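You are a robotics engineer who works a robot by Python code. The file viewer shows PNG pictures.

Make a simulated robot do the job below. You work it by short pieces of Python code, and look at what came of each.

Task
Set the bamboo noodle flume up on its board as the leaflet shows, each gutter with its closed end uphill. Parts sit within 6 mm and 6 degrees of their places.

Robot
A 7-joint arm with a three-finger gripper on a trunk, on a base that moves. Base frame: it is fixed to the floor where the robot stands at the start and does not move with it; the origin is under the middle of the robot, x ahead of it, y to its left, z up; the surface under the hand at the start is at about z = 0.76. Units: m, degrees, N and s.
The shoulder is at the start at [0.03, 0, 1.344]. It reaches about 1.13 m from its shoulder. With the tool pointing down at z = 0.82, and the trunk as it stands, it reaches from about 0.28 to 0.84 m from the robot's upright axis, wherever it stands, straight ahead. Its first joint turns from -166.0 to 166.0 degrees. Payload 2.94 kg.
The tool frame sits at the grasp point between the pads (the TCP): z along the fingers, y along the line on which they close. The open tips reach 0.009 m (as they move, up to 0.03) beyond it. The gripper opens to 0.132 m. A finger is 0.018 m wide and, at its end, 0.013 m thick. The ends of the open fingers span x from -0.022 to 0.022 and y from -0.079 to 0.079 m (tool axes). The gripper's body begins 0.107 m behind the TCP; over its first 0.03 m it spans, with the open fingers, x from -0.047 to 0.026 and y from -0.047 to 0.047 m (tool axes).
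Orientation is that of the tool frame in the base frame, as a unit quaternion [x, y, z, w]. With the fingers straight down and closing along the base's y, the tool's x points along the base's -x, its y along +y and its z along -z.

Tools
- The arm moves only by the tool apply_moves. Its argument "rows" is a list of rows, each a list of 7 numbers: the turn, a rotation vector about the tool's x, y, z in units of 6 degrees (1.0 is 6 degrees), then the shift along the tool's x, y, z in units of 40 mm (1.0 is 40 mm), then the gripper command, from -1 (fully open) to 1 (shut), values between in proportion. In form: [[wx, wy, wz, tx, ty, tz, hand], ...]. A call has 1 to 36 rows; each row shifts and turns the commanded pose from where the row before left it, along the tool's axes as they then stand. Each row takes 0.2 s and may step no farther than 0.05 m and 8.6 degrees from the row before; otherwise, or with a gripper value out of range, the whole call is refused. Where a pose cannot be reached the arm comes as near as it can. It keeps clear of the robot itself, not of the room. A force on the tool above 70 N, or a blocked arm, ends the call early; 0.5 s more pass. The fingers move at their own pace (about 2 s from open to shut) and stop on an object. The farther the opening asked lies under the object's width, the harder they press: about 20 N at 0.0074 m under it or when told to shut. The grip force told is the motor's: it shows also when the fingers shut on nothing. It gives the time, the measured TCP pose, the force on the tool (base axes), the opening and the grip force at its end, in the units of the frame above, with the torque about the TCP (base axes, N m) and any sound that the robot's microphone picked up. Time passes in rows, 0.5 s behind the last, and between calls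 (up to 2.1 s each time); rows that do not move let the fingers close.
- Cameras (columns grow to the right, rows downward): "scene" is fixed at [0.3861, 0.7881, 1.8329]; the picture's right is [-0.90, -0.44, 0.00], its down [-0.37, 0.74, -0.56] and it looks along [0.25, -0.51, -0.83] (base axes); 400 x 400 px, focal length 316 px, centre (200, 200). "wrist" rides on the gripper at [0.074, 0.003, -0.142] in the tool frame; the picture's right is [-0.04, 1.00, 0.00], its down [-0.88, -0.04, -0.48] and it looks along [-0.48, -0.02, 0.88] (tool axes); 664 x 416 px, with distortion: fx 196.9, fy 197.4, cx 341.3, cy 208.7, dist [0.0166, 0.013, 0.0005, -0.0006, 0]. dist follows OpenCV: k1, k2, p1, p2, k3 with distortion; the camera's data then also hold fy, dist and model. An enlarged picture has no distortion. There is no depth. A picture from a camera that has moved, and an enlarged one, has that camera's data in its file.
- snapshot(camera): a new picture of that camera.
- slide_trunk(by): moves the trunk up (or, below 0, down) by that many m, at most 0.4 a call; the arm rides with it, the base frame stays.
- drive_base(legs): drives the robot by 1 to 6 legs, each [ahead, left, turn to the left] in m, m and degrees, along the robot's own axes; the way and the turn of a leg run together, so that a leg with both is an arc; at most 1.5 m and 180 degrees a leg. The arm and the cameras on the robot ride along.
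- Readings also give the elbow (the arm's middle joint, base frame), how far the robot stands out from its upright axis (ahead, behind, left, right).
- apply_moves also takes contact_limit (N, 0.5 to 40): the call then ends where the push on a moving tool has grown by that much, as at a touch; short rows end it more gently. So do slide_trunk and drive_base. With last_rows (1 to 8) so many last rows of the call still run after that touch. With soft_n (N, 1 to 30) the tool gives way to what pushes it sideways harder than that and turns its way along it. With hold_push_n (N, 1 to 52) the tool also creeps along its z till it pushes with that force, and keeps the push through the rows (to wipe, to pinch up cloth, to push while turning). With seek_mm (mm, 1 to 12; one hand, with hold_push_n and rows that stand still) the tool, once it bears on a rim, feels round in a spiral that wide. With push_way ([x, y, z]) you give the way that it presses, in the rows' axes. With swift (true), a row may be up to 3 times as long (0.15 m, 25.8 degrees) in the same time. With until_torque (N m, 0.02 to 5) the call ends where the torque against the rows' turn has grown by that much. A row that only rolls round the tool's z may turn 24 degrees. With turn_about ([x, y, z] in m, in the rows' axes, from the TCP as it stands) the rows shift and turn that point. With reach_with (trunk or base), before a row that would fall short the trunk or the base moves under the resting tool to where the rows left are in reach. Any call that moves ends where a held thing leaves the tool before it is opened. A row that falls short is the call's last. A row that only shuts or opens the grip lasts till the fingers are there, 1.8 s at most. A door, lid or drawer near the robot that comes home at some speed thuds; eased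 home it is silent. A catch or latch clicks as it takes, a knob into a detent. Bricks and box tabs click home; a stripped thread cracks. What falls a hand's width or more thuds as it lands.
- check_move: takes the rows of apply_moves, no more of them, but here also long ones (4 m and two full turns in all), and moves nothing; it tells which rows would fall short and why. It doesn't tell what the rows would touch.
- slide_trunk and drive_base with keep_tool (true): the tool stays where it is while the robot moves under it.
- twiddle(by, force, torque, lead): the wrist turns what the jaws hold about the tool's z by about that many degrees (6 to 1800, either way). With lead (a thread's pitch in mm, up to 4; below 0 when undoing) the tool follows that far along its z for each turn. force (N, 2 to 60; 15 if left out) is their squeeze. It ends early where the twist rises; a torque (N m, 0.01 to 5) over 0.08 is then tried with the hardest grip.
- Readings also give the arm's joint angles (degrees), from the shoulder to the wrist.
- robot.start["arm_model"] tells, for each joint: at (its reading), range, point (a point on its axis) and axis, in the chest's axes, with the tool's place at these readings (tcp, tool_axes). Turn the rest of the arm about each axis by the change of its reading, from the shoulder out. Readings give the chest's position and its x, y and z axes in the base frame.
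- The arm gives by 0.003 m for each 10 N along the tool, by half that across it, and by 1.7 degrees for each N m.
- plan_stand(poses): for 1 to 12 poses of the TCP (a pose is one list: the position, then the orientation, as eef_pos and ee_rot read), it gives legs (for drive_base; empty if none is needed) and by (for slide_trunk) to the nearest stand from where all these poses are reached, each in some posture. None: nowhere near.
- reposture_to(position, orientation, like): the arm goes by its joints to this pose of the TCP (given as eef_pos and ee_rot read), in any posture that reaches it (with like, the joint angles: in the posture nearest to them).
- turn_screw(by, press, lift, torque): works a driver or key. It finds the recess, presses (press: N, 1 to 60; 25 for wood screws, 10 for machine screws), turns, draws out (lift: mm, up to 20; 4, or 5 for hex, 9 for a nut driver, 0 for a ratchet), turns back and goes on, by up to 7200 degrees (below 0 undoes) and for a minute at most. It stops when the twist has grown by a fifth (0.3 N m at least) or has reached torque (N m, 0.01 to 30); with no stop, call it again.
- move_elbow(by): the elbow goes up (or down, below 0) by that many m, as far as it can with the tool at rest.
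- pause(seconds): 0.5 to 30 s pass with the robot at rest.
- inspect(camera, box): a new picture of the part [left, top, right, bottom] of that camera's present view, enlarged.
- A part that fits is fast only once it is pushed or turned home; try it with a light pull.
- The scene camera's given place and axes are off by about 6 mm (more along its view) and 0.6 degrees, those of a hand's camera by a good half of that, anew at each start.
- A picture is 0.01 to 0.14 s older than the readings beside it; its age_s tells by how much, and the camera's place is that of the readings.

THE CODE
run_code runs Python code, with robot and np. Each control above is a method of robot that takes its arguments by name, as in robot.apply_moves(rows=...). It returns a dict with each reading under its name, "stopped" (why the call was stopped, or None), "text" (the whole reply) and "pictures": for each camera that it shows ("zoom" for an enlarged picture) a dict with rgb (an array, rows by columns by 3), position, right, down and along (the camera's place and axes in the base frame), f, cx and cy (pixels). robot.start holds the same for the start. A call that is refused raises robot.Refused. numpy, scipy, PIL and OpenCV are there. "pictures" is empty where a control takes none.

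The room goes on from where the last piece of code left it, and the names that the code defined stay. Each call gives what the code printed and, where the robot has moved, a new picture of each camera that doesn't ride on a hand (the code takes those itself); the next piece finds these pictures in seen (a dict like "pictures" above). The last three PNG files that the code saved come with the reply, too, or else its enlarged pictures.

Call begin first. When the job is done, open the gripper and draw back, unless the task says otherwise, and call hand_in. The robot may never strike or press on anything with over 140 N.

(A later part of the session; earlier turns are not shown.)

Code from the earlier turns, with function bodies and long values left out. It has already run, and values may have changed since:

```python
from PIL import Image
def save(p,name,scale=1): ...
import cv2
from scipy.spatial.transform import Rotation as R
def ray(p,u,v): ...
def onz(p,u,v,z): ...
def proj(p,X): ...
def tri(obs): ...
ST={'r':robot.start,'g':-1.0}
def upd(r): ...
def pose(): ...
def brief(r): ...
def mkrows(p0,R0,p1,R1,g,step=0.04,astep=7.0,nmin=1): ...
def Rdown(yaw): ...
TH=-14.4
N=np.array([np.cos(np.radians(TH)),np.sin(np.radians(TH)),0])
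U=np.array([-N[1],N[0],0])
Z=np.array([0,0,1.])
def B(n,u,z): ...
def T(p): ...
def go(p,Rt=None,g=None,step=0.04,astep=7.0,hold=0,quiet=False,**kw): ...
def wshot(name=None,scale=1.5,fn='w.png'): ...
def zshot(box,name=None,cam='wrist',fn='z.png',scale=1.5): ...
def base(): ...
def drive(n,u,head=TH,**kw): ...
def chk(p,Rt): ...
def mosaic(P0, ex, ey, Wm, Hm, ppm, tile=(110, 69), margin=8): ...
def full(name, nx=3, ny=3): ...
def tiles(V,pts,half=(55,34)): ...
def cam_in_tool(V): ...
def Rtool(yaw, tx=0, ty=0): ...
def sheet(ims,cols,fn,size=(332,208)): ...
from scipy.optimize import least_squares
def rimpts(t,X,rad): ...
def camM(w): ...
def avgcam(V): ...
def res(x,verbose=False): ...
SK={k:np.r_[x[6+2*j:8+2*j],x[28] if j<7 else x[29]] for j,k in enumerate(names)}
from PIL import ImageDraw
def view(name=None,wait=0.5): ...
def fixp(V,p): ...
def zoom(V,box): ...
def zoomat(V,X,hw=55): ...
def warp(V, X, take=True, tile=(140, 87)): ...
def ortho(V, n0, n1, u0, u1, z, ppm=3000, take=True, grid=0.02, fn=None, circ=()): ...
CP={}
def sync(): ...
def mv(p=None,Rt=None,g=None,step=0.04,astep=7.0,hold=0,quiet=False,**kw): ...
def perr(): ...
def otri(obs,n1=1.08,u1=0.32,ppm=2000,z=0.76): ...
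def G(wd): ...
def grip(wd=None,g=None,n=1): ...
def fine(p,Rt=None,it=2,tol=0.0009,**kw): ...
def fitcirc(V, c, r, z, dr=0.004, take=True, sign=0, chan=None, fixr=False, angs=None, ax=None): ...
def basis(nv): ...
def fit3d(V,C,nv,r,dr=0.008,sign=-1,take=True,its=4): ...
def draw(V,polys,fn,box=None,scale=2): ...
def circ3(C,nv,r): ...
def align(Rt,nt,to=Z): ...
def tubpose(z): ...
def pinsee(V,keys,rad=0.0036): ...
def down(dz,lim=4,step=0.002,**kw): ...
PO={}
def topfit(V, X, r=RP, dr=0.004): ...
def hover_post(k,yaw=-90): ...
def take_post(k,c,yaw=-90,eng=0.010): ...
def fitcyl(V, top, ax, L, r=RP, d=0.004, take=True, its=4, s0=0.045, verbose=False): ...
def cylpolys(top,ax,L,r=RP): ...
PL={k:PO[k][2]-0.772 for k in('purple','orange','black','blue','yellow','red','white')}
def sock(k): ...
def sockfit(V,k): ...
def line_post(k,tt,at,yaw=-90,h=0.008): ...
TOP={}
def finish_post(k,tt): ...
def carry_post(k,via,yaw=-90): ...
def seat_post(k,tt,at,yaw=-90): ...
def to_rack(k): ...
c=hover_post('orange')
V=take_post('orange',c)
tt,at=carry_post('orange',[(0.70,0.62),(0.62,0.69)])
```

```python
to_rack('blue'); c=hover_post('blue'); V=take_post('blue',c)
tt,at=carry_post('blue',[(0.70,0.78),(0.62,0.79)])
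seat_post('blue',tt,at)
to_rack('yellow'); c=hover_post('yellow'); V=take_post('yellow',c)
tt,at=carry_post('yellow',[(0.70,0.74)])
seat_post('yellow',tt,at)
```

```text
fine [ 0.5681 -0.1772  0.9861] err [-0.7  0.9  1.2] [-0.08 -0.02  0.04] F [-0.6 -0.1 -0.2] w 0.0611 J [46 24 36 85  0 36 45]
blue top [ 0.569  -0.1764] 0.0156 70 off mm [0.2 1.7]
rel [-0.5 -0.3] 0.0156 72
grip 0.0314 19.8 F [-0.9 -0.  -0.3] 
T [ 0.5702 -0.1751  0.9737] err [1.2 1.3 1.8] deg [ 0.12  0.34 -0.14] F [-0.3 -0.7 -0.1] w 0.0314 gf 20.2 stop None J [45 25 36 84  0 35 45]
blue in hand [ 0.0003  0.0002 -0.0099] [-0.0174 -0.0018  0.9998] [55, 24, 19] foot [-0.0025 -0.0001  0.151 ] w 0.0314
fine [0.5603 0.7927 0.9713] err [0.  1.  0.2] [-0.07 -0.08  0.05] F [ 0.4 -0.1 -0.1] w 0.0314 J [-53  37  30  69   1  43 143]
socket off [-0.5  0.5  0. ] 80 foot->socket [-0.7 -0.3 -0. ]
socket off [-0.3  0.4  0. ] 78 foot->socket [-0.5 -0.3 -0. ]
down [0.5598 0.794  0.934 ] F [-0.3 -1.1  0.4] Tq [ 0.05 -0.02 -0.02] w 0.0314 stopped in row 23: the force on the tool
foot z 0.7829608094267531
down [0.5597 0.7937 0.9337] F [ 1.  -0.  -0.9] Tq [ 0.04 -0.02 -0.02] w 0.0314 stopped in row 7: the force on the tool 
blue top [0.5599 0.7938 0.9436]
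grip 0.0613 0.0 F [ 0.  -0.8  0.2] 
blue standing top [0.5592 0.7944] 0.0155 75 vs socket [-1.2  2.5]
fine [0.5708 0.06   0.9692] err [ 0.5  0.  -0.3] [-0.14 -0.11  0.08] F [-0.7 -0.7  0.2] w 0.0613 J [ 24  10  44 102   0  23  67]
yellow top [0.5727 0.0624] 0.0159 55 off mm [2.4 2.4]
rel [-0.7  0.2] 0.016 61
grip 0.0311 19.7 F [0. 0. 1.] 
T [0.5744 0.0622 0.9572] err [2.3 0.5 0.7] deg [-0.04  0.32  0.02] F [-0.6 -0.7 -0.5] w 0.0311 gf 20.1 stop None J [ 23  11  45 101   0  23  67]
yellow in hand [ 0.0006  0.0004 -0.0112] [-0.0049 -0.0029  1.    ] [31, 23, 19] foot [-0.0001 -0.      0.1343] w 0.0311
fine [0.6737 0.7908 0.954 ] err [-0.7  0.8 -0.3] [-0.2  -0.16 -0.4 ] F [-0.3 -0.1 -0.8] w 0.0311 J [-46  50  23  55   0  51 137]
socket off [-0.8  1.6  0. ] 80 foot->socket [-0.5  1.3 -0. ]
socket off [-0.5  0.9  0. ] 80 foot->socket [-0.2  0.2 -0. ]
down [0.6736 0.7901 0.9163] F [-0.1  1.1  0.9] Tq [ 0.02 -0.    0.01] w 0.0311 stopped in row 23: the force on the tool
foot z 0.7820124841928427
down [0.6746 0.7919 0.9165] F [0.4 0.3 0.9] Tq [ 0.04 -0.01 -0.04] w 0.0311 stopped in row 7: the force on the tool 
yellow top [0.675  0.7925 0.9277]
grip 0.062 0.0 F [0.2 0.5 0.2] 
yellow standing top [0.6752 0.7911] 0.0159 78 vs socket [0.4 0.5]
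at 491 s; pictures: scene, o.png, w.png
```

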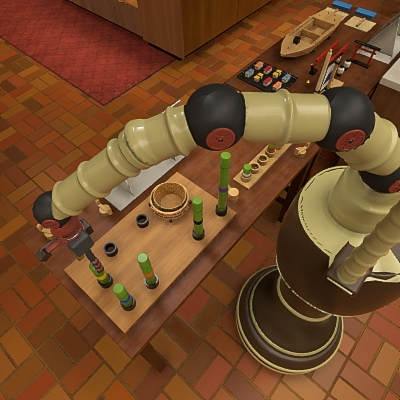

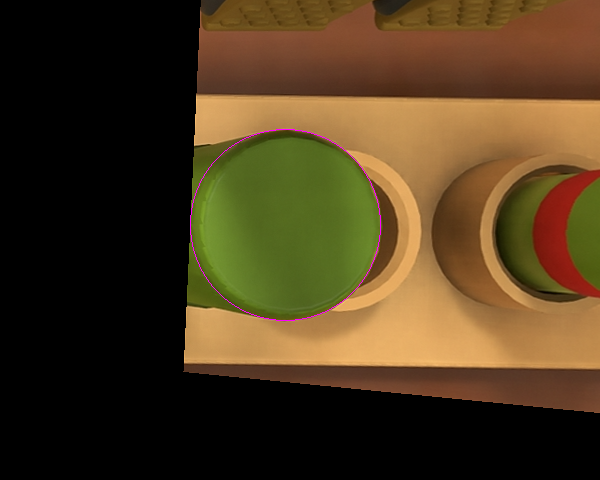

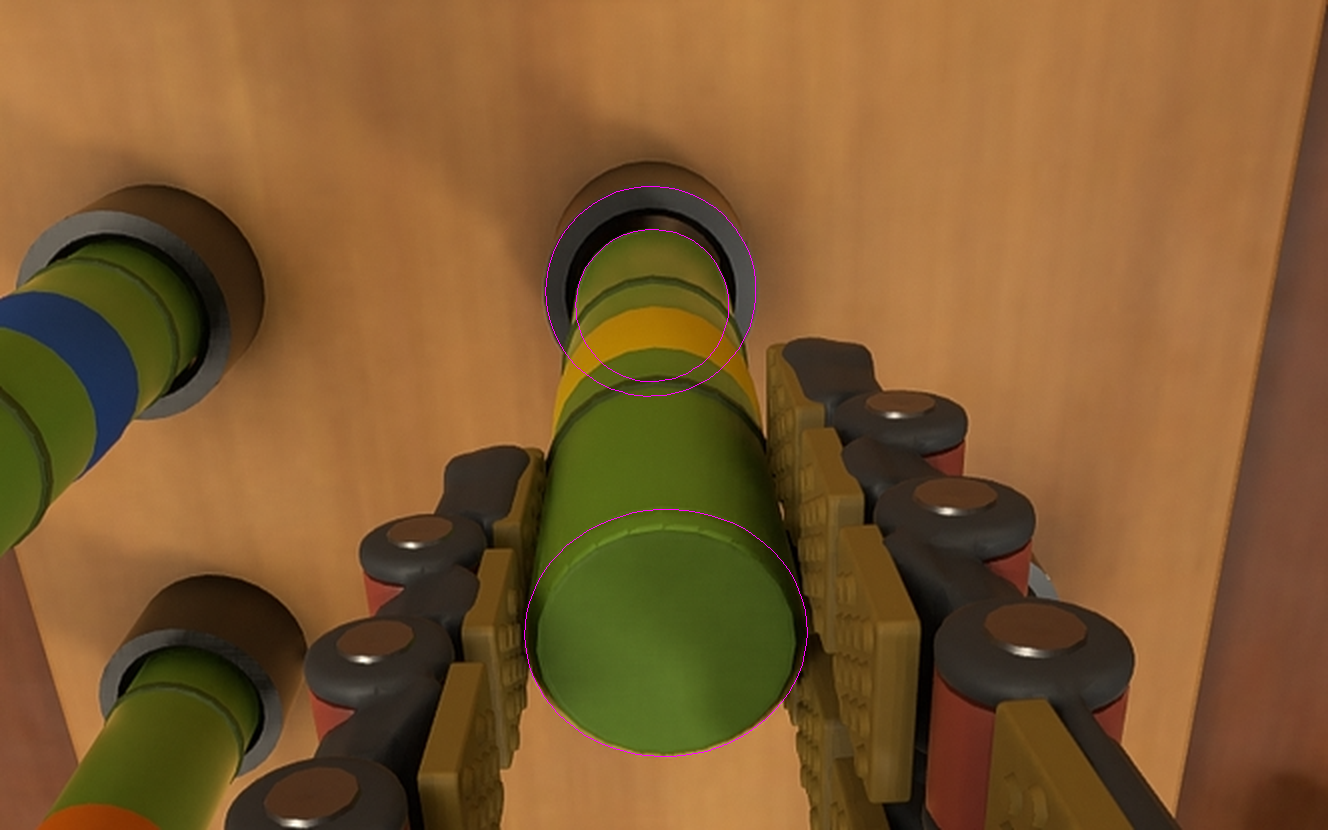

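```python
to_rack('red'); c=hover_post('red'); V=take_post('red',c)
tt,at=carry_post('red',[(0.72,0.64)])
seat_post('red',tt,at)
PO['white'][2]=0.854;PL['white']=0.078
to_rack('white'); c=hover_post('white'); V=take_post('white',c)
tt,at=carry_post('white',[(0.715,0.55)])
seat_post('white',tt,at)
```

```text
fine [ 0.5694 -0.0584  0.9193] err [-0.5 -0.4  0.2] [0.13 0.14 0.08] F [-0.8  0.8  0.3] w 0.062 J [36 21 43 91  0 24 54]
red top [ 0.5702 -0.0565] 0.0157 66 off mm [0.3 1.5]
rel [-0.4  1.3] 0.0156 72
grip 0.0315 19.2 F [-0.6 -0.1  0.3] 
T [ 0.5729 -0.0562  0.9076] err [1.6 0.4 1.5] deg [0.07 0.09 0.02] F [ 0.  -0.5  0.1] w 0.0315 gf 19.9 stop None J [36 23 44 91  0 23 55]
red in hand [-0.0007  0.0001 -0.0102] [-0.0138  0.0008  0.9999] [44, 21, 18] foot [-0.002   0.0002  0.0848] w 0.0315
fine [0.7489 0.7038 0.9058] err [ 0.5 -0.5  0.8] [-0.17 -0.06  0.02] F [ 0.3  0.3 -1.5] w 0.0315 J [-38  54  24  53   1  48 127]
socket off [-0.3  0.5  0. ] 70 foot->socket [-0.9  1.2 -0. ]
socket off [-0.3  0.1  0. ] 69 foot->socket [-0.   0.6 -0. ]
down [0.7471 0.706  0.8647] F [1.5 0.7 0.7] Tq [ 0.02 -0.11  0.03] w 0.0315 stopped in row 24: the force on the tool
foot z 0.7798758767498717
down [0.747  0.7062 0.8648] F [ 1.8 -0.2  0.5] Tq [-0.03 -0.11  0.01] w 0.0315 stopped in row 8: the force on the tool 
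red top [0.7471 0.7054 0.875 ]
grip 0.0624 0.1 F [ 0.3  0.4 -0.2] 
red standing top [0.7479 0.7046] 0.0157 76 vs socket [-0.6  1.1]
fine [0.5733 0.1211 0.9019] err [ 0.6 -0.3 -0.1] [ 0.17 -0.15  0.21] F [0.3 0.4 0.7] w 0.0624 J [ 16  15  50 100   1  15  73]
white top [0.5736 0.1232] 0.0158 65 off mm [0.8 1.8]
rel [-0.7 -1.4] 0.0158 76
grip 0.0316 19.9 F [-0.1 -0.8  2.5] 
T [0.5728 0.1232 0.8867] err [-0.7  0.7 -2.3] deg [ 0.25 -0.05 -0.39] F [-0.1  0.1  0. ] w 0.0316 gf 19.9 stop None J [16 17 50 99  1 14 74]
white in hand [-0.002   0.0001 -0.0101] [-0.0094 -0.0001  1.    ] [58, 17, 20] foot [-0.0027  0.0001  0.0679] w 0.0316
fine [0.7473 0.5515 0.8911] err [0.4 0.1 3.1] [0.06 0.1  0.24] F [-0.5  0.1 -1. ] w 0.0316 J [-27  42  33  67   1  37 117]
socket off [-0.1  0.3  0. ] 51 foot->socket [-0.5  0.1 -0. ]
down [0.7472 0.5524 0.8747] F [ 0.  -0.4 -0.5] Tq [-0.03  0.03  0.  ] w 0.0316 stopped in row 11: the force on the tool
foot z 0.8068604429847658
Traceback (most recent call last):
  File "code42", line 8, in <module>
    seat_post('white',tt,at)
    ~~~~~~~~~^^^^^^^^^^^^^^^
  File "code39", line 16, in seat_post
    assert t and fz<0.790
           ^^^^^^^^^^^^^^
AssertionError
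at 580 s; pictures: scene, o.png, w.png
```

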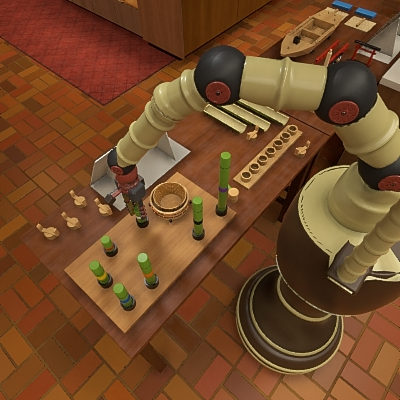

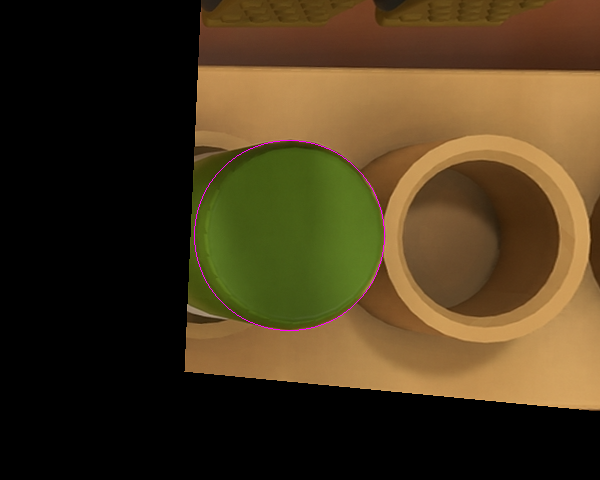

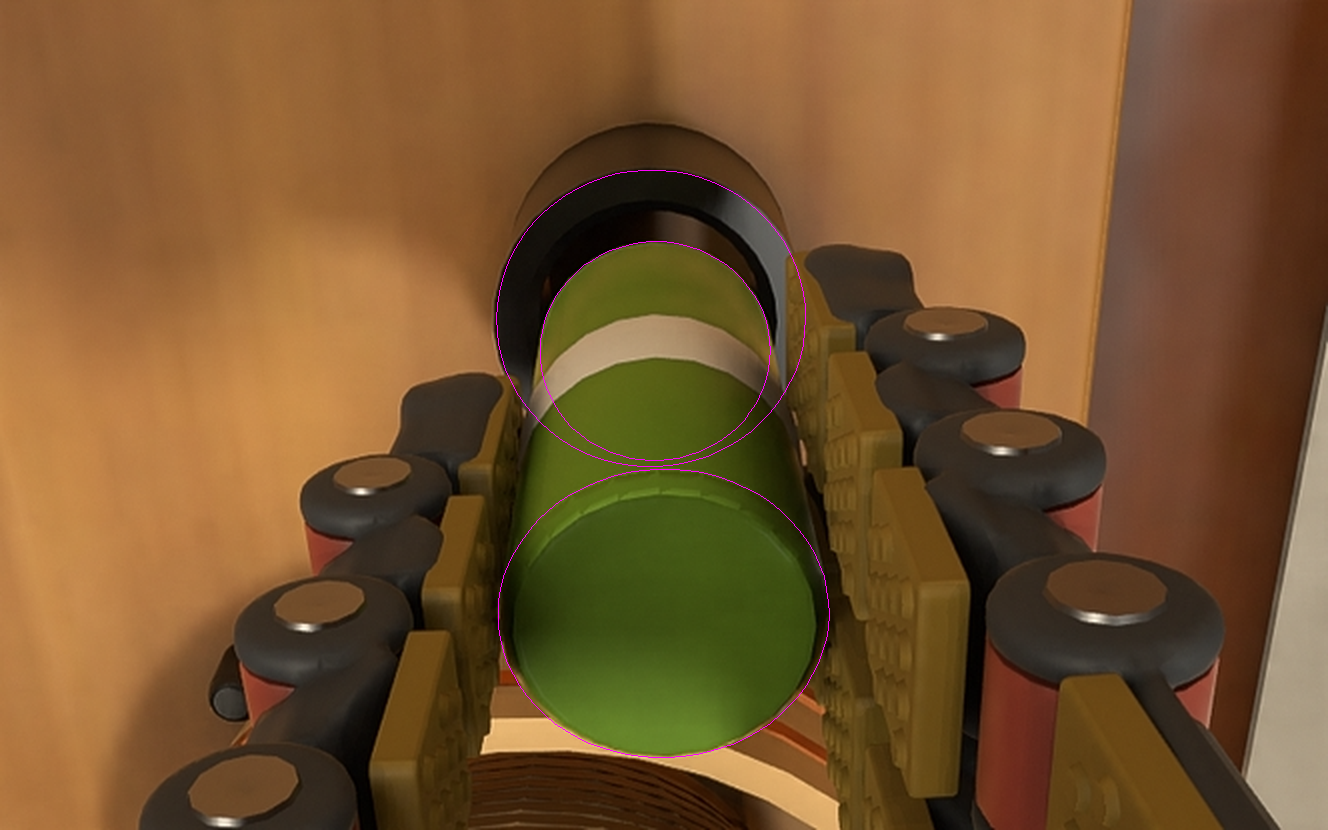

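```python
V=view(); S,n=sockfit(V,'white'); top=V['pt']+V['Rt'].apply(tt);ax=V['Rt'].apply(at); print(T(S),T(top+ax*PL['white']),n)
draw(V,[circ3(S,Z,0.0226),circ3(S,Z,0.0165)],'w.png',box=[295,145,395,208])
```

```text
[0.7469 0.5496 0.8121] [0.7473 0.5499 0.8069] 39
at 581 s; pictures: scene, w.png
```

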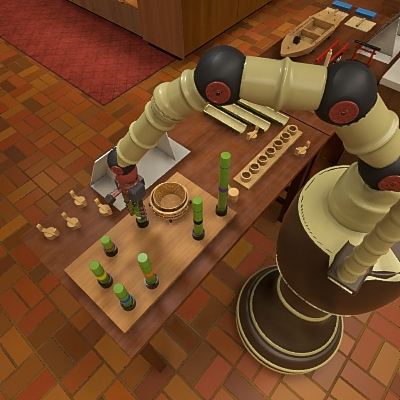

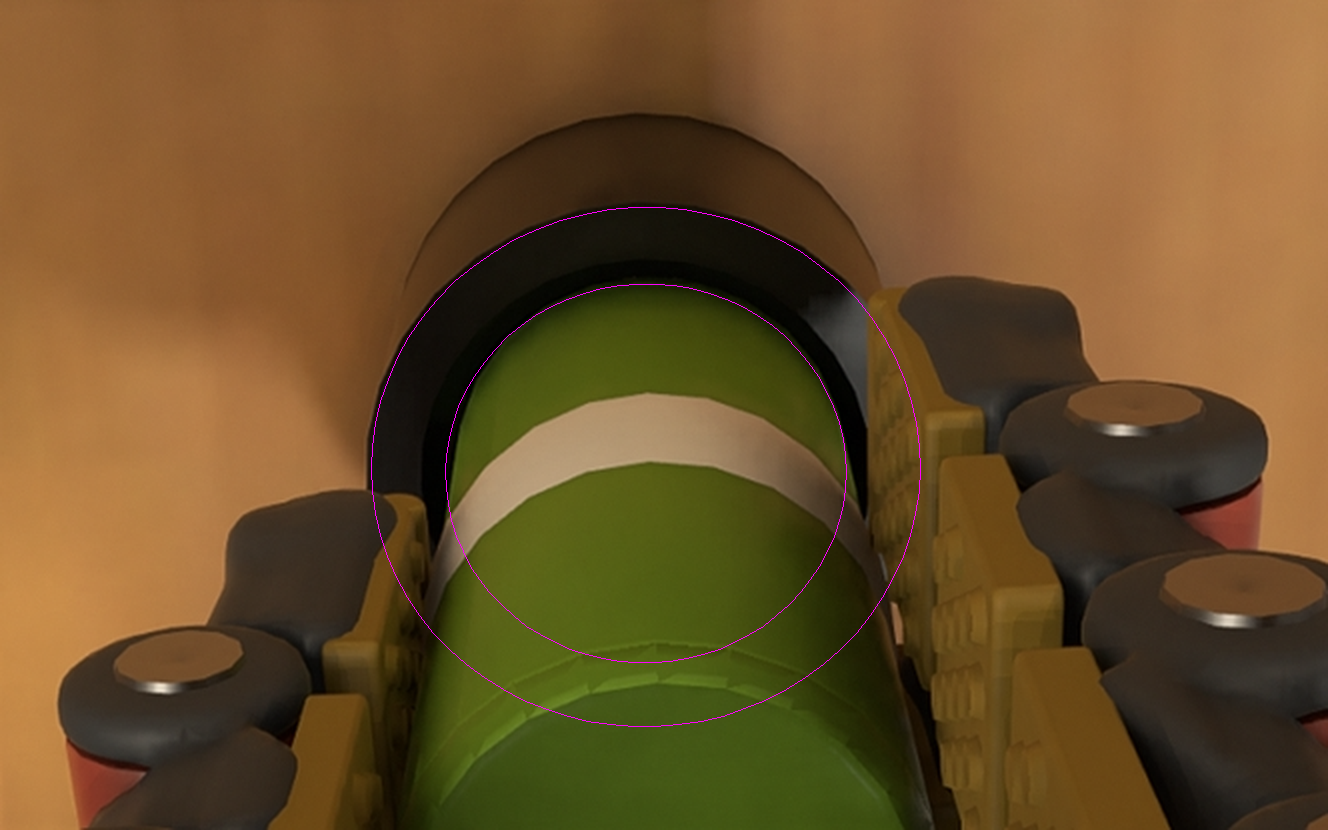

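```python
ft=tt+at*PL['white']
V,t=down(0.032,lim=8,step=0.0015); fz=(V['pt']+V['Rt'].apply(ft))[2]; print('foot z',fz)
draw(V,[circ3(S,Z,0.0226)],'w.png',box=[285,145,405,220])
```

```text
down [0.7468 0.5524 0.8487] F [-1.7 -2.5  1. ] Tq [-0.07  0.08 -0.01] w 0.0316 stopped in row 20: the force on the tool
foot z 0.7808906171446763
at 586 s; pictures: scene, w.png
```

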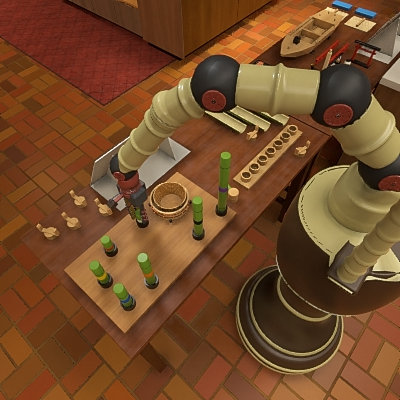

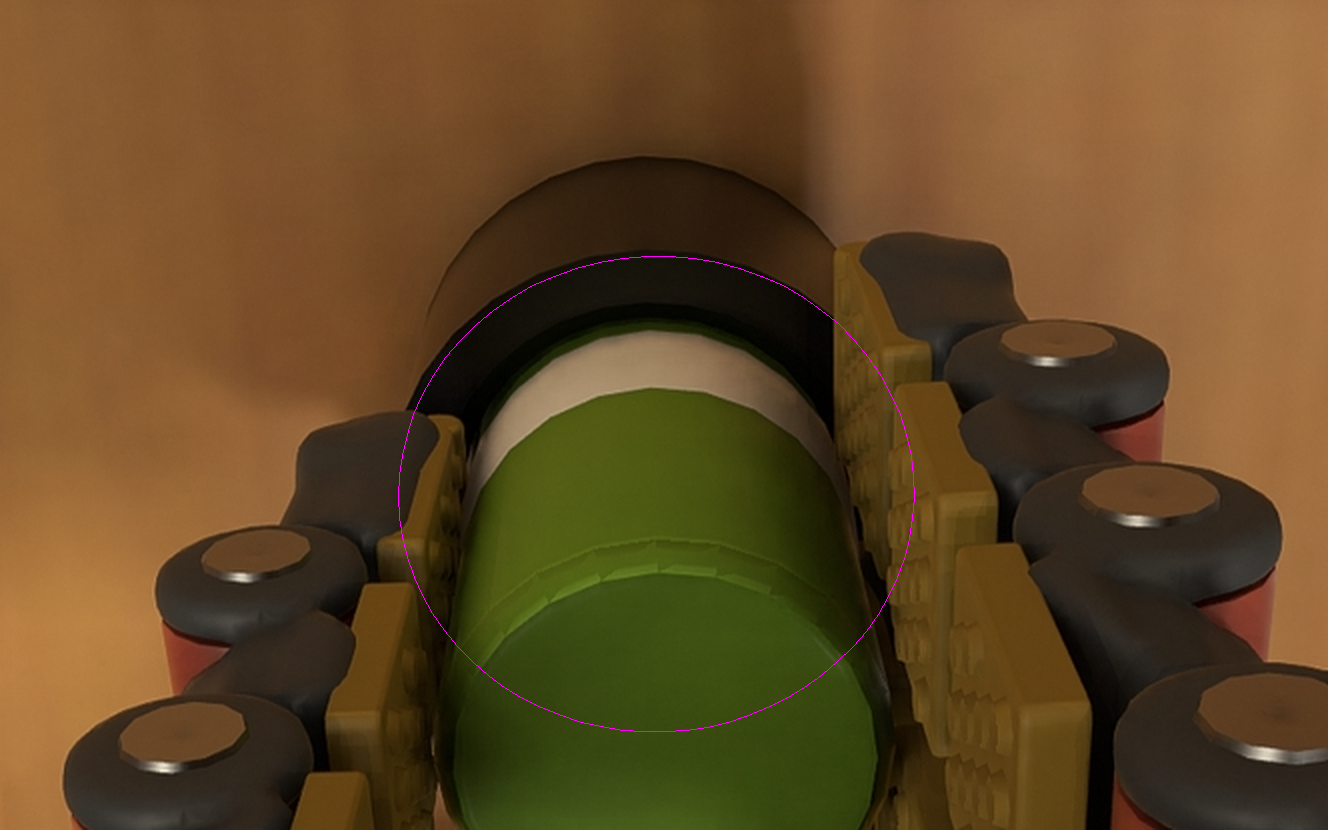

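```python
finish_post('white',tt)
mv(B(0.72,0.55,1.18),Rtool(-90),quiet=True)
mv(B(0.66,0.1,1.18),Rtool(-45),quiet=True)
mv(B(0.765,-0.103,0.92),Rtool(0),quiet=True); V=view('sA1')
ortho(V,0.64,0.75,-0.17,-0.04,0.787,7000,fn='o1.png',grid=0.01)
mv(B(0.62,-0.103,0.87),Rtool(0,0,0),quiet=True); V=view('sA2')
# vertical plane through the saddle
gu,gz=np.meshgrid(-0.04-(np.arange(910)+.5)/7000,0.85-(np.arange(700)+.5)/7000)
im=Image.fromarray(warp(V,0.6895*N+gu[...,None]*U+gz[...,None]*Z,tile=(110,69)));d=ImageDraw.Draw(im)
for z in np.arange(0.76,0.85,0.01):
    d.text((2,(0.85-z)*7000-5),'%.2f'%z,fill=(0,255,255))
    for u in np.arange(-0.16,-0.04,0.01): X_,Y_=(-0.04-u)*7000,(0.85-z)*7000; d.line([X_-3,Y_,X_+3,Y_],fill=(0,255,255));d.line([X_,Y_-3,X_,Y_+3],fill=(0,255,255))
im.save('o2.png')
```

```text
down [0.7468 0.5522 0.8486] F [-1.5 -1.7  0. ] Tq [-0.08  0.08  0.02] w 0.0316 stopped in row 7: the force on the tool 
white top [0.7468 0.5503 0.8588]
grip 0.0621 0.0 F [0.8 0.8 0.7] 
white standing top [0.7464 0.5502] 0.0154 70 vs socket [-0.5  1. ]
at 603 s; pictures: scene, o1.png, o2.png
```

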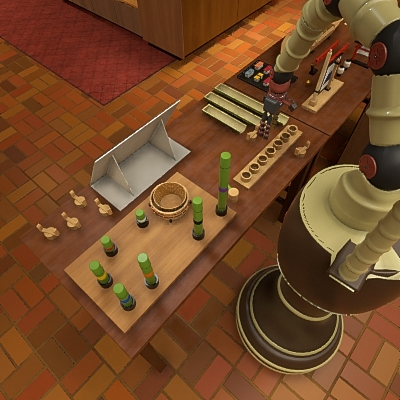

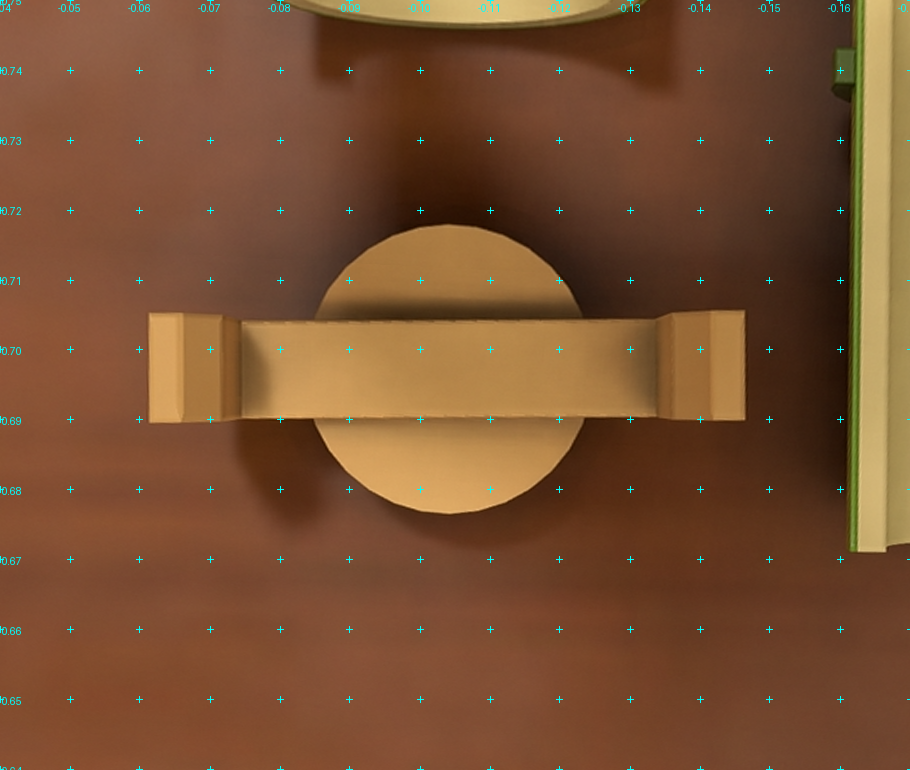

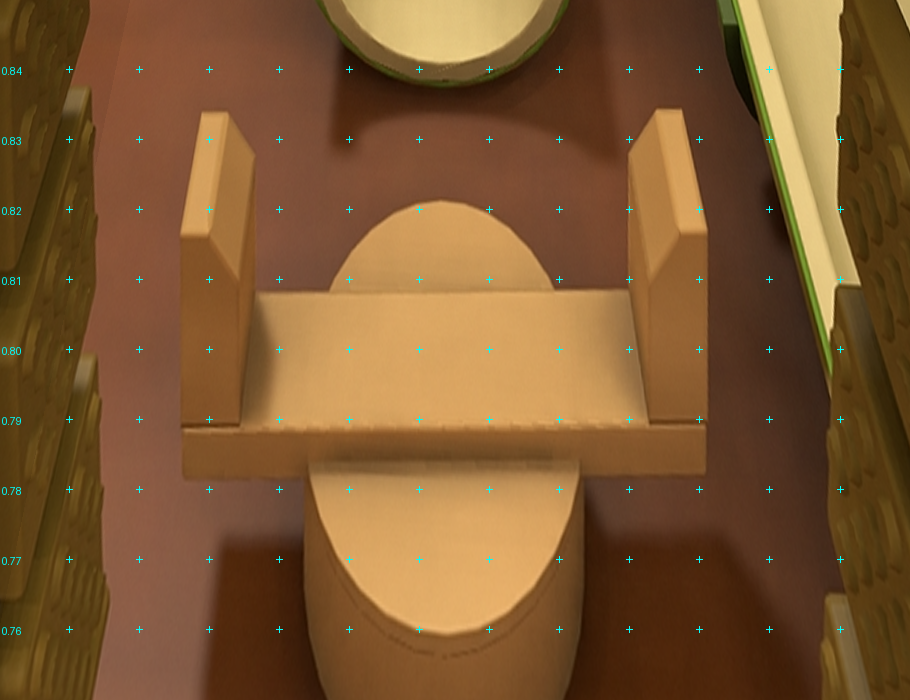

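```python
def sad_model():
    P=[];Tg=[]
    def seg(a,b,n):
        a=np.array(a);b=np.array(b)
        for s in np.linspace(0.1,0.9,n): P.append(a+(b-a)*s);Tg.append((b-a)/np.linalg.norm(b-a))
    for sy in(-1,1):
        seg([-0.028,sy*0.007,0.029],[0.028,sy*0.007,0.029],14)
        for sx in(-1,1): seg([sx*0.0338,sy*0.007,0.057],[sx*0.0378,sy*0.007,0.057],4)
        for a in np.radians(np.linspace(35,145,20)): P.append([0.021*np.cos(a),sy*0.021*np.sin(a),0.0235]);Tg.append([-np.sin(a),sy*np.cos(a),0])
    for sx in(-1,1): seg([sx*0.0378,-0.007,0.057],[sx*0.0378,0.007,0.057],8)
    return np.array(P),np.array(Tg)
SP,STg=sad_model()
def Rsad(a): return R.from_euler('z',TH+a,degrees=True)   # a=0: bar along N, 90: along U
def edge_scores(V,X,Tg,d,stp=0.0001):
    M=np.cross(Tg,X-V['o']);M/=np.linalg.norm(M,axis=1)[:,None];ss=np.arange(-d,d+1e-9,stp)
    im=warp(V,X[:,None,:]+M[:,None,:]*ss[None,:,None],False).astype(np.float32);valid=(im.sum(2)>0).all(1)
    im=cv2.GaussianBlur(np.log(im+12),(0,0),sigmaX=2.0,sigmaY=0.01);return M,ss,np.linalg.norm(np.gradient(im,axis=1),axis=2)*valid[:,None]
def sadfit(V,c,z0,a=None,srch=0.006,fn=None,take=True,arange=10):
    c=np.array(c[:2],float)
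    if take: zoomat(V,B(*c,z0+0.035),60)
    t=V['tiles'][-1]; g=cv2.GaussianBlur(np.log(t['rgb'].astype(np.float32)+12),(0,0),2.0)
    gx=cv2.Sobel(g,cv2.CV_32F,1,0);gy=cv2.Sobel(g,cv2.CV_32F,0,1);Mx=np.array([t['right'],t['down'],t['along']]).T
    def px(X): q=(X-t['position'])@Mx; return q[...,:2]/q[...,2:]*t['f']+[t['cx']-.5,t['cy']-.5]
    best=(-1,)
    dd=np.arange(-srch,srch+1e-9,0.0007);dn,du=[q.ravel() for q in np.meshgrid(dd,dd)];D=dn[:,None]*N+du[:,None]*U
    for aa in(np.arange(0,180,2.0) if a is None else a+np.arange(-arange,arange+.1,1.0)):
        X=B(*c,z0)+Rsad(aa).apply(SP);tg=px(X+Rsad(aa).apply(STg)*0.001)-px(X);tg/=np.linalg.norm(tg,axis=1)[:,None]
        q=np.round(px(X[None]+D[:,None,:])).astype(int);q[...,0]=q[...,0].clip(0,g.shape[1]-1);q[...,1]=q[...,1].clip(0,g.shape[0]-1)
        e=np.linalg.norm(gx[q[...,1],q[...,0]]*tg[None,:,1,None]-gy[q[...,1],q[...,0]]*tg[None,:,0,None],axis=2)
        sc=np.sqrt(np.minimum(e,1.0)).sum(1);i=sc.argmax()
        if sc[i]>best[0]: best=(sc[i],aa,dn[i],du[i])
    a=best[1];c=c+best[2:]
    for d in(0.0015,0.001):
        X=B(*c,z0)+Rsad(a).apply(SP);M,ss,sc=edge_scores(V,X,Rsad(a).apply(STg),d);k=sc.argmax(1);ok=(k>0)&(k<len(ss)-1)&(sc.max(1)>0.006)
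        f=lambda x:((((x[0]*N+x[1]*U+x[2]*np.cross(Z,X-B(*c,z0)))*M).sum(1)-ss[k])/0.0002)[ok]
        s=least_squares(f,np.zeros(3),loss='cauchy',f_scale=1.5,x_scale=[1e-3,1e-3,1e-2]);c=c+s.x[:2];a+=np.degrees(s.x[2])
    im=Image.fromarray(t['rgb']);dr=ImageDraw.Draw(im)
    for q in px(B(*c,z0)+Rsad(a).apply(SP)): dr.ellipse([q[0]-1,q[1]-1,q[0]+1,q[1]+1],fill=(255,0,255))
    ST['sim']=np.array(im)
    if fn: im.save(fn)
    return c,a%180,int((np.abs(s.fun)<2).sum())
SD={}
mv(B(0.70,-0.103,0.93),Rtool(0),quiet=True)
mv(B(0.697,-0.104,0.90),Rtool(-90),quiet=True); V=view()
SD['A']=sadfit(V,(0.697,-0.104),0.76,fn='o1.png'); print(SD['A'],len(SP))
mv(B(0.474,-0.16,0.91),Rtool(-90),quiet=True); V=view()
SD['B']=sadfit(V,(0.474,-0.161),0.76,fn='o2.png'); print(SD['B'],ST['r']['joint angles'])
```

```text
(array([ 0.6965, -0.1023]), np.float64(90.30081061237522), 100) 100
(array([ 0.4742, -0.1598]), np.float64(76.13334528452927), 100) [51.8, 22.8, 43.8, 90.4, 0.7, 23.1, 38.0]
at 611 s; pictures: scene, o1.png, o2.png
```

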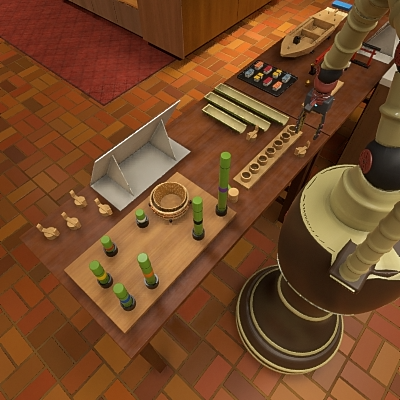

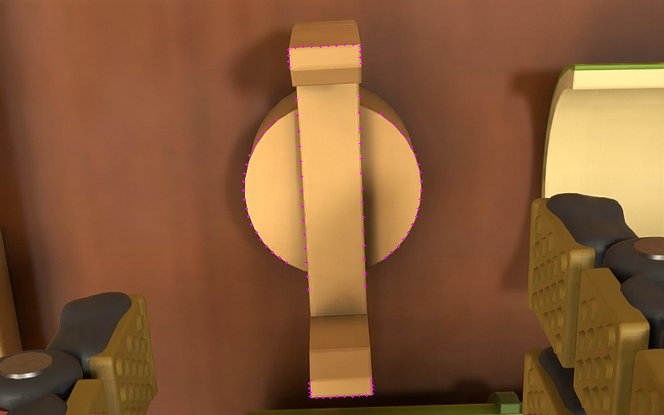

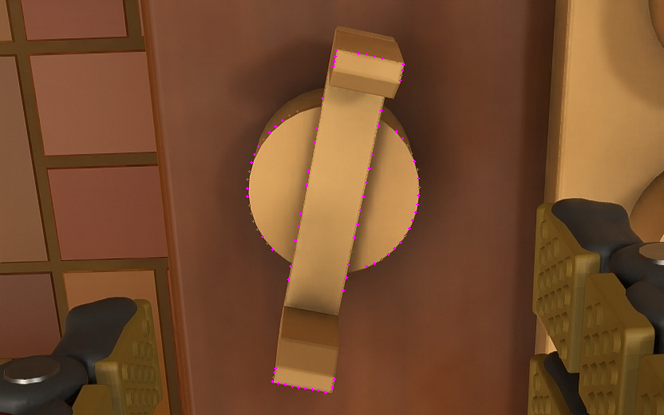

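```python
def take_sad(key,yaw,op=0.056,z0=0.76,step=0.02):
    c,a,_=SD[key]
    V=fine(B(*c,z0+0.10),Rtool(yaw),g=G(op),step=step,it=1)
    c2,a2,n=sadfit(V,c,z0,a); print(key,'seen',c2,round(a2,1),n,'moved',np.round((c2-c)*1000,1))
    assert n>60 and np.linalg.norm(c2-c)<0.004
    yaw=yaw+((a2-yaw+90)%180-90); CP['p'],CP['R']=V['pt'],V['Rt']
    r=mv(B(*c2,z0+0.050),Rtool(yaw),step=0.005,contact_limit=4,quiet=True); assert not r['stopped']
    V=view(); c3,a3,n=sadfit(V,c2,z0,a2,srch=0.003,arange=3); print('rel',np.round((c3-T(V['pt'])[:2])*1000,1),round(a3,1),n,'z',V['pt'][2].round(4))
    assert n>45 and np.linalg.norm(c3-c2)<0.004
    CP['p'],CP['R']=V['pt'],V['Rt']
    r=mv(B(*c3,z0+0.0345),Rtool(yaw),step=0.003,contact_limit=4,quiet=True); assert not r['stopped']
    V=view(); dz=V['pt'][2]-z0
    r=grip(g=1,n=3); assert 0.036<r['grip_width']<0.045
    mv(CP['p']+[0,0,0.03],step=0.005,quiet=True); mv(CP['p']+[0,0,0.06],step=0.02,quiet=True)
    return inhand_sad(dz,yaw)
def inhand_sad(dz,yaw):
    V=view(); p=V['pt']+V['Rt'].apply([0,0,dz]); c,a,n=sadfit(V,T(p)[:2],p[2],yaw%180,srch=0.003,arange=6,fn='h.png')
    st=V['Rt'].inv().apply(B(*c,p[2])-V['pt']); xa=T(V['Rt'].apply([1,0,0])); da=(a-np.degrees(np.arctan2(xa[1],xa[0]))+90)%180-90
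    print('in hand',np.round(st*1000,1),'yaw',round(da,2),n,'w',V['gw']); assert n>45
    return st,da
st,da=take_sad('B',-103.9)
```

```text
fine [ 0.4752 -0.1595  0.8596] err [ 1.   0.2 -0.4] [ 0.05  0.25 -0.33] F [-0.8  0.5 -0.2] w 0.0553 J [52 28 45 87 -1 19 54]
B seen [ 0.4745 -0.1596] 76.2 84 moved [0.3 0.2]
rel [ 1.9 -0.8] 76.2 82 z 0.8088
grip 0.0413 18.9 F [0.5 0.2 0.4] 
in hand [-1.3  0.3 33.8] yaw -0.09 74 w 0.0413
at 624 s; pictures: scene, h.png
```

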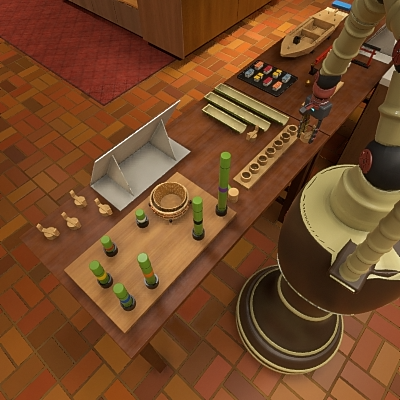

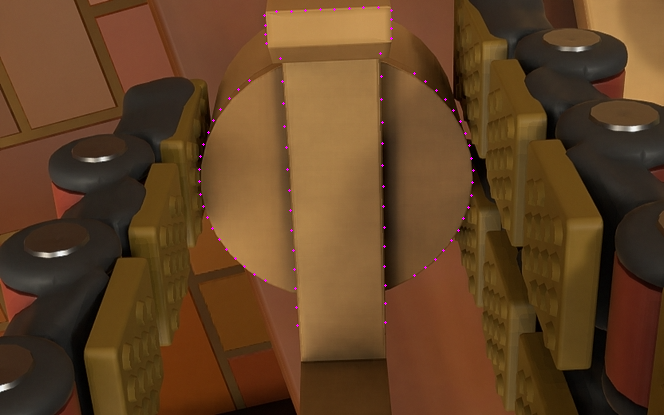

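```python
_za=zoomat
def zoomat(V,X,hw=55): return _za(V,X,75 if hw==60 else hw)
BY=-0.6
def greentop(V,X):
    X=np.array(X);c,rf,n=fitcirc(V,X[:2],0.0158,X[2]-0.0015,dr=0.004); return c,rf,n
def put_cap(k,st,da,yaw,hs=0.058,lim=6):
    Rt=Rtool(yaw-da); X=T(TOP[k]); X[:2]=(X[:2]+T(SK[k])[:2])/2
    V=fine(B(*X)+[0,0,0.014]-Rt.apply(st)-Rt.apply([hs,0,0]),Rt,step=0.02,it=0)
    c,rf,n=greentop(V,X); print(k,'top',c,round(rf,4),n,'vs socket',np.round((c-T(SK[k])[:2])*1000,1)); assert n>40 and np.linalg.norm(c-X[:2])<0.005
    CP['p'],CP['R']=V['pt'],V['Rt']
    V=fine(B(*c,X[2]+0.006)-Rt.apply(st),Rt,step=0.012,it=2)
    V,t=down(0.034,lim=lim,step=0.0015); dep=X[2]-(V['pt']+V['Rt'].apply(st))[2]; print('cap depth',round(dep,4))
    draw(V,[],'w.png',box=[270,120,420,260],scale=1)
    return dep
mv(B(0.56,-0.10,1.0),Rtool(-70),step=0.03,quiet=True)
mv(B(0.68,0.1,1.09),Rtool(0),step=0.03,quiet=True)
mv(B(0.70,0.45,1.09),Rtool(0),step=0.03,quiet=True)
dep=put_cap('black',st,da,BY)
```

```text
fine [0.6091 0.4537 1.0635] err [1.4 0.7 2.8] [ 0.31 -0.15 -0.24] F [-0.1  0.1  0.1] w 0.0413 J [-25   7  37  99   0  37  26]
black top [0.5497 0.4533] 0.0158 108 vs socket [-1.2 -0.5]
fine [0.5491 0.4539 1.0539] err [0.7 1.  1.2] [ 0.01 -0.22  0.13] F [0.6 0.2 0.5] w 0.0413 J [-28   2  40 106   0  32  29]
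down [0.5493 0.4539 1.0273] F [-0.3  0.5  0.2] Tq [-0.02  0.   -0.01] w 0.0413 stopped in row 20: the force on the tool
cap depth 0.0194
at 645 s; pictures: scene, w.png
```

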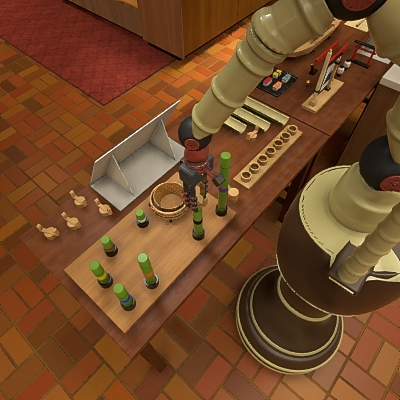

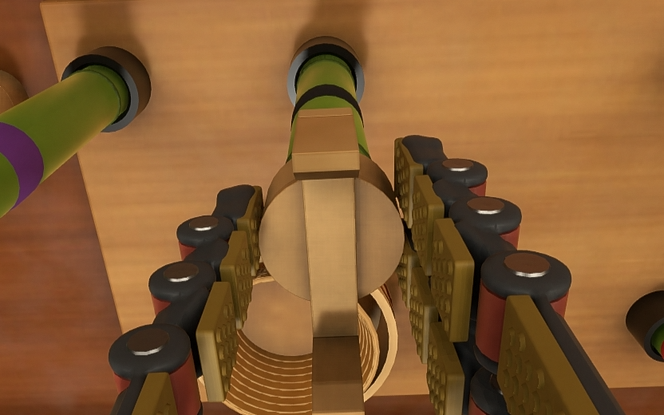

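```python
SAD={}
def finish_cap(k,st,op=0.056):
    V,t=down(0.006,lim=10,step=0.001); b=V['pt']+V['Rt'].apply(st); print('cap bottom',T(b),'depth',round(TOP[k][2]-b[2],4))
    xa=T(V['Rt'].apply([1,0,0])); a0=np.degrees(np.arctan2(xa[1],xa[0]))%180
    grip(op,n=2); mv(CP['p']+[0,0,0.07],step=0.008,quiet=True); V=view()
    c,a,n=sadfit(V,T(b)[:2],b[2],a0,fn='s_%s.png'%k); SAD[k]=(c,a,b[2]); print(k,'saddle',c,round(a,1),n,'vs socket',np.round((c-T(SK[k])[:2])*1000,1))
finish_cap('black',st)
mv(B(0.62,0.45,1.18),quiet=True)
mv(B(0.70,0.1,1.15),Rtool(-45),quiet=True)
mv(B(0.697,-0.103,0.95),Rtool(-90),quiet=True)
st,da=take_sad('A',-89.7)
mv(B(0.70,0.0,1.08),Rtool(-45),step=0.03,quiet=True)
mv(B(0.72,0.3,1.09),Rtool(0),step=0.03,quiet=True)
mv(B(0.70,0.66,1.09),Rtool(0),step=0.03,quiet=True)
TOP['orange'][2]=0.989
dep=put_cap('orange',st,da,BY)
```

```text
down [0.55   0.4536 1.0271] F [ 1.  -0.7  1.1] Tq [0.01 0.   0.02] w 0.0413 stopped in row 7: the force on the tool 
cap bottom [0.5515 0.454  0.9933] depth 0.0197
grip 0.0557 0.0 F [0.2 0.  0.3] 
black saddle [0.5502 0.4539] 0.2 91 vs socket [-0.7  0.1]
fine [ 0.696  -0.1015  0.8607] err [-0.5  0.8  0.7] [-0.11  0.04  0.04] F [ 0.4 -0.3  0.5] w 0.0557 J [32 42 35 71  0 32 58]
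A seen [ 0.6979 -0.103 ] 90.3 100 moved [ 1.3 -0.7]
rel [-0.  -2.5] 90.3 83 z 0.8099
grip 0.041 19.2 F [ 1.1 -0.6  2.7] 
in hand [ 1.5  0.3 33.8] yaw 0.38 77 w 0.041
fine [0.6121 0.693  1.0351] err [-0.9  1.4 -1.7] [-0.11 -0.1  -0.11] F [-1.4  0.1 -0.1] w 0.041 J [-44  28  30  77   0  45  46]
orange top [0.5518 0.6916] 0.0158 113 vs socket [-1.6 -0.8]
fine [0.5534 0.6913 1.0298] err [0.1 0.  1. ] [ 0.21  0.27 -0.12] F [-0.4 -0.3 -0.3] w 0.041 J [-48  22  33  83   1  41  49]
down [0.5527 0.6918 1.0022] F [ 0.1 -0.7  0.4] Tq [-0.01 -0.02  0.  ] w 0.041 stopped in row 23: the force on the tool
cap depth 0.0205
at 693 s; pictures: scene, s_black.png, h.png, w.png
```

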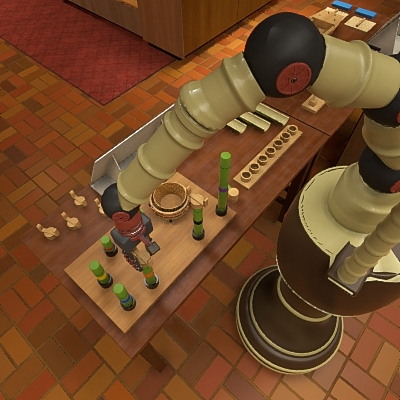

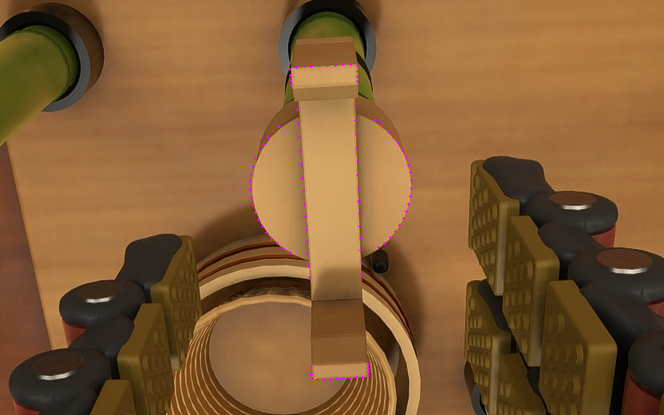

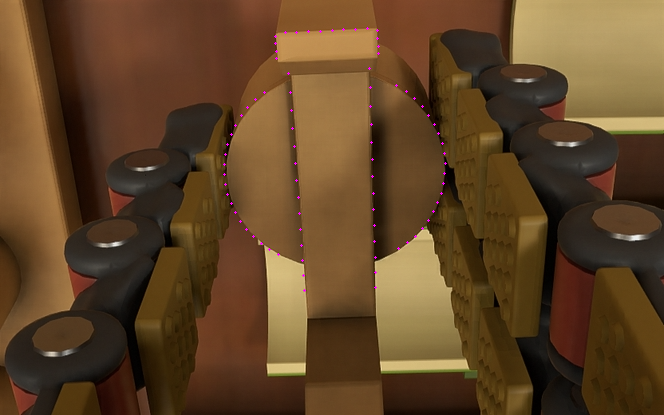

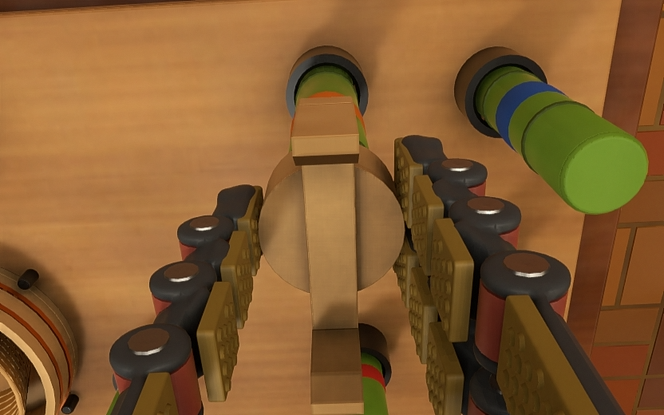

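```python
finish_cap('orange',st)
mv(B(0.62,0.66,1.2),quiet=True); mv(B(0.70,0.34,1.2),Rtool(0),quiet=True)
drive(0.125,0.68); sync()
mv(B(0.92,0.72,1.02),Rtool(0),quiet=True); V=view('q1'); print(ST['r']['joint angles'])
ortho(V,0.82,1.08,0.52,0.90,0.785,3500,fn='o1.png'); save(V['w'],'w.png',1.5)
```

```text
down [0.5526 0.6921 1.0029] F [ 0.3 -0.4  2.4] Tq [-0.01  0.01 -0.01] w 0.041 stopped in row 7: the force on the tool 
cap bottom [0.551  0.6925 0.9692] depth 0.0198
grip 0.056 0.1 F [-0.1  1.  -0.6] 
orange saddle [0.5521 0.6921] 179.3 86 vs socket [-1.3 -0.3]
base [0.1242 0.68   0.    ] -13.9 stop None tool [0.6997 0.7829 1.198 ] J [-10.0, 6.2, 27.5, 90.8, 0.2, 55.1, 10.3] F [0.2, 0.0, 0.1]
[-2.6, 48.2, 20.2, 54.0, 0.3, 57.1, 2.9]
at 710 s; pictures: scene, s_orange.png, o1.png, w.png
```

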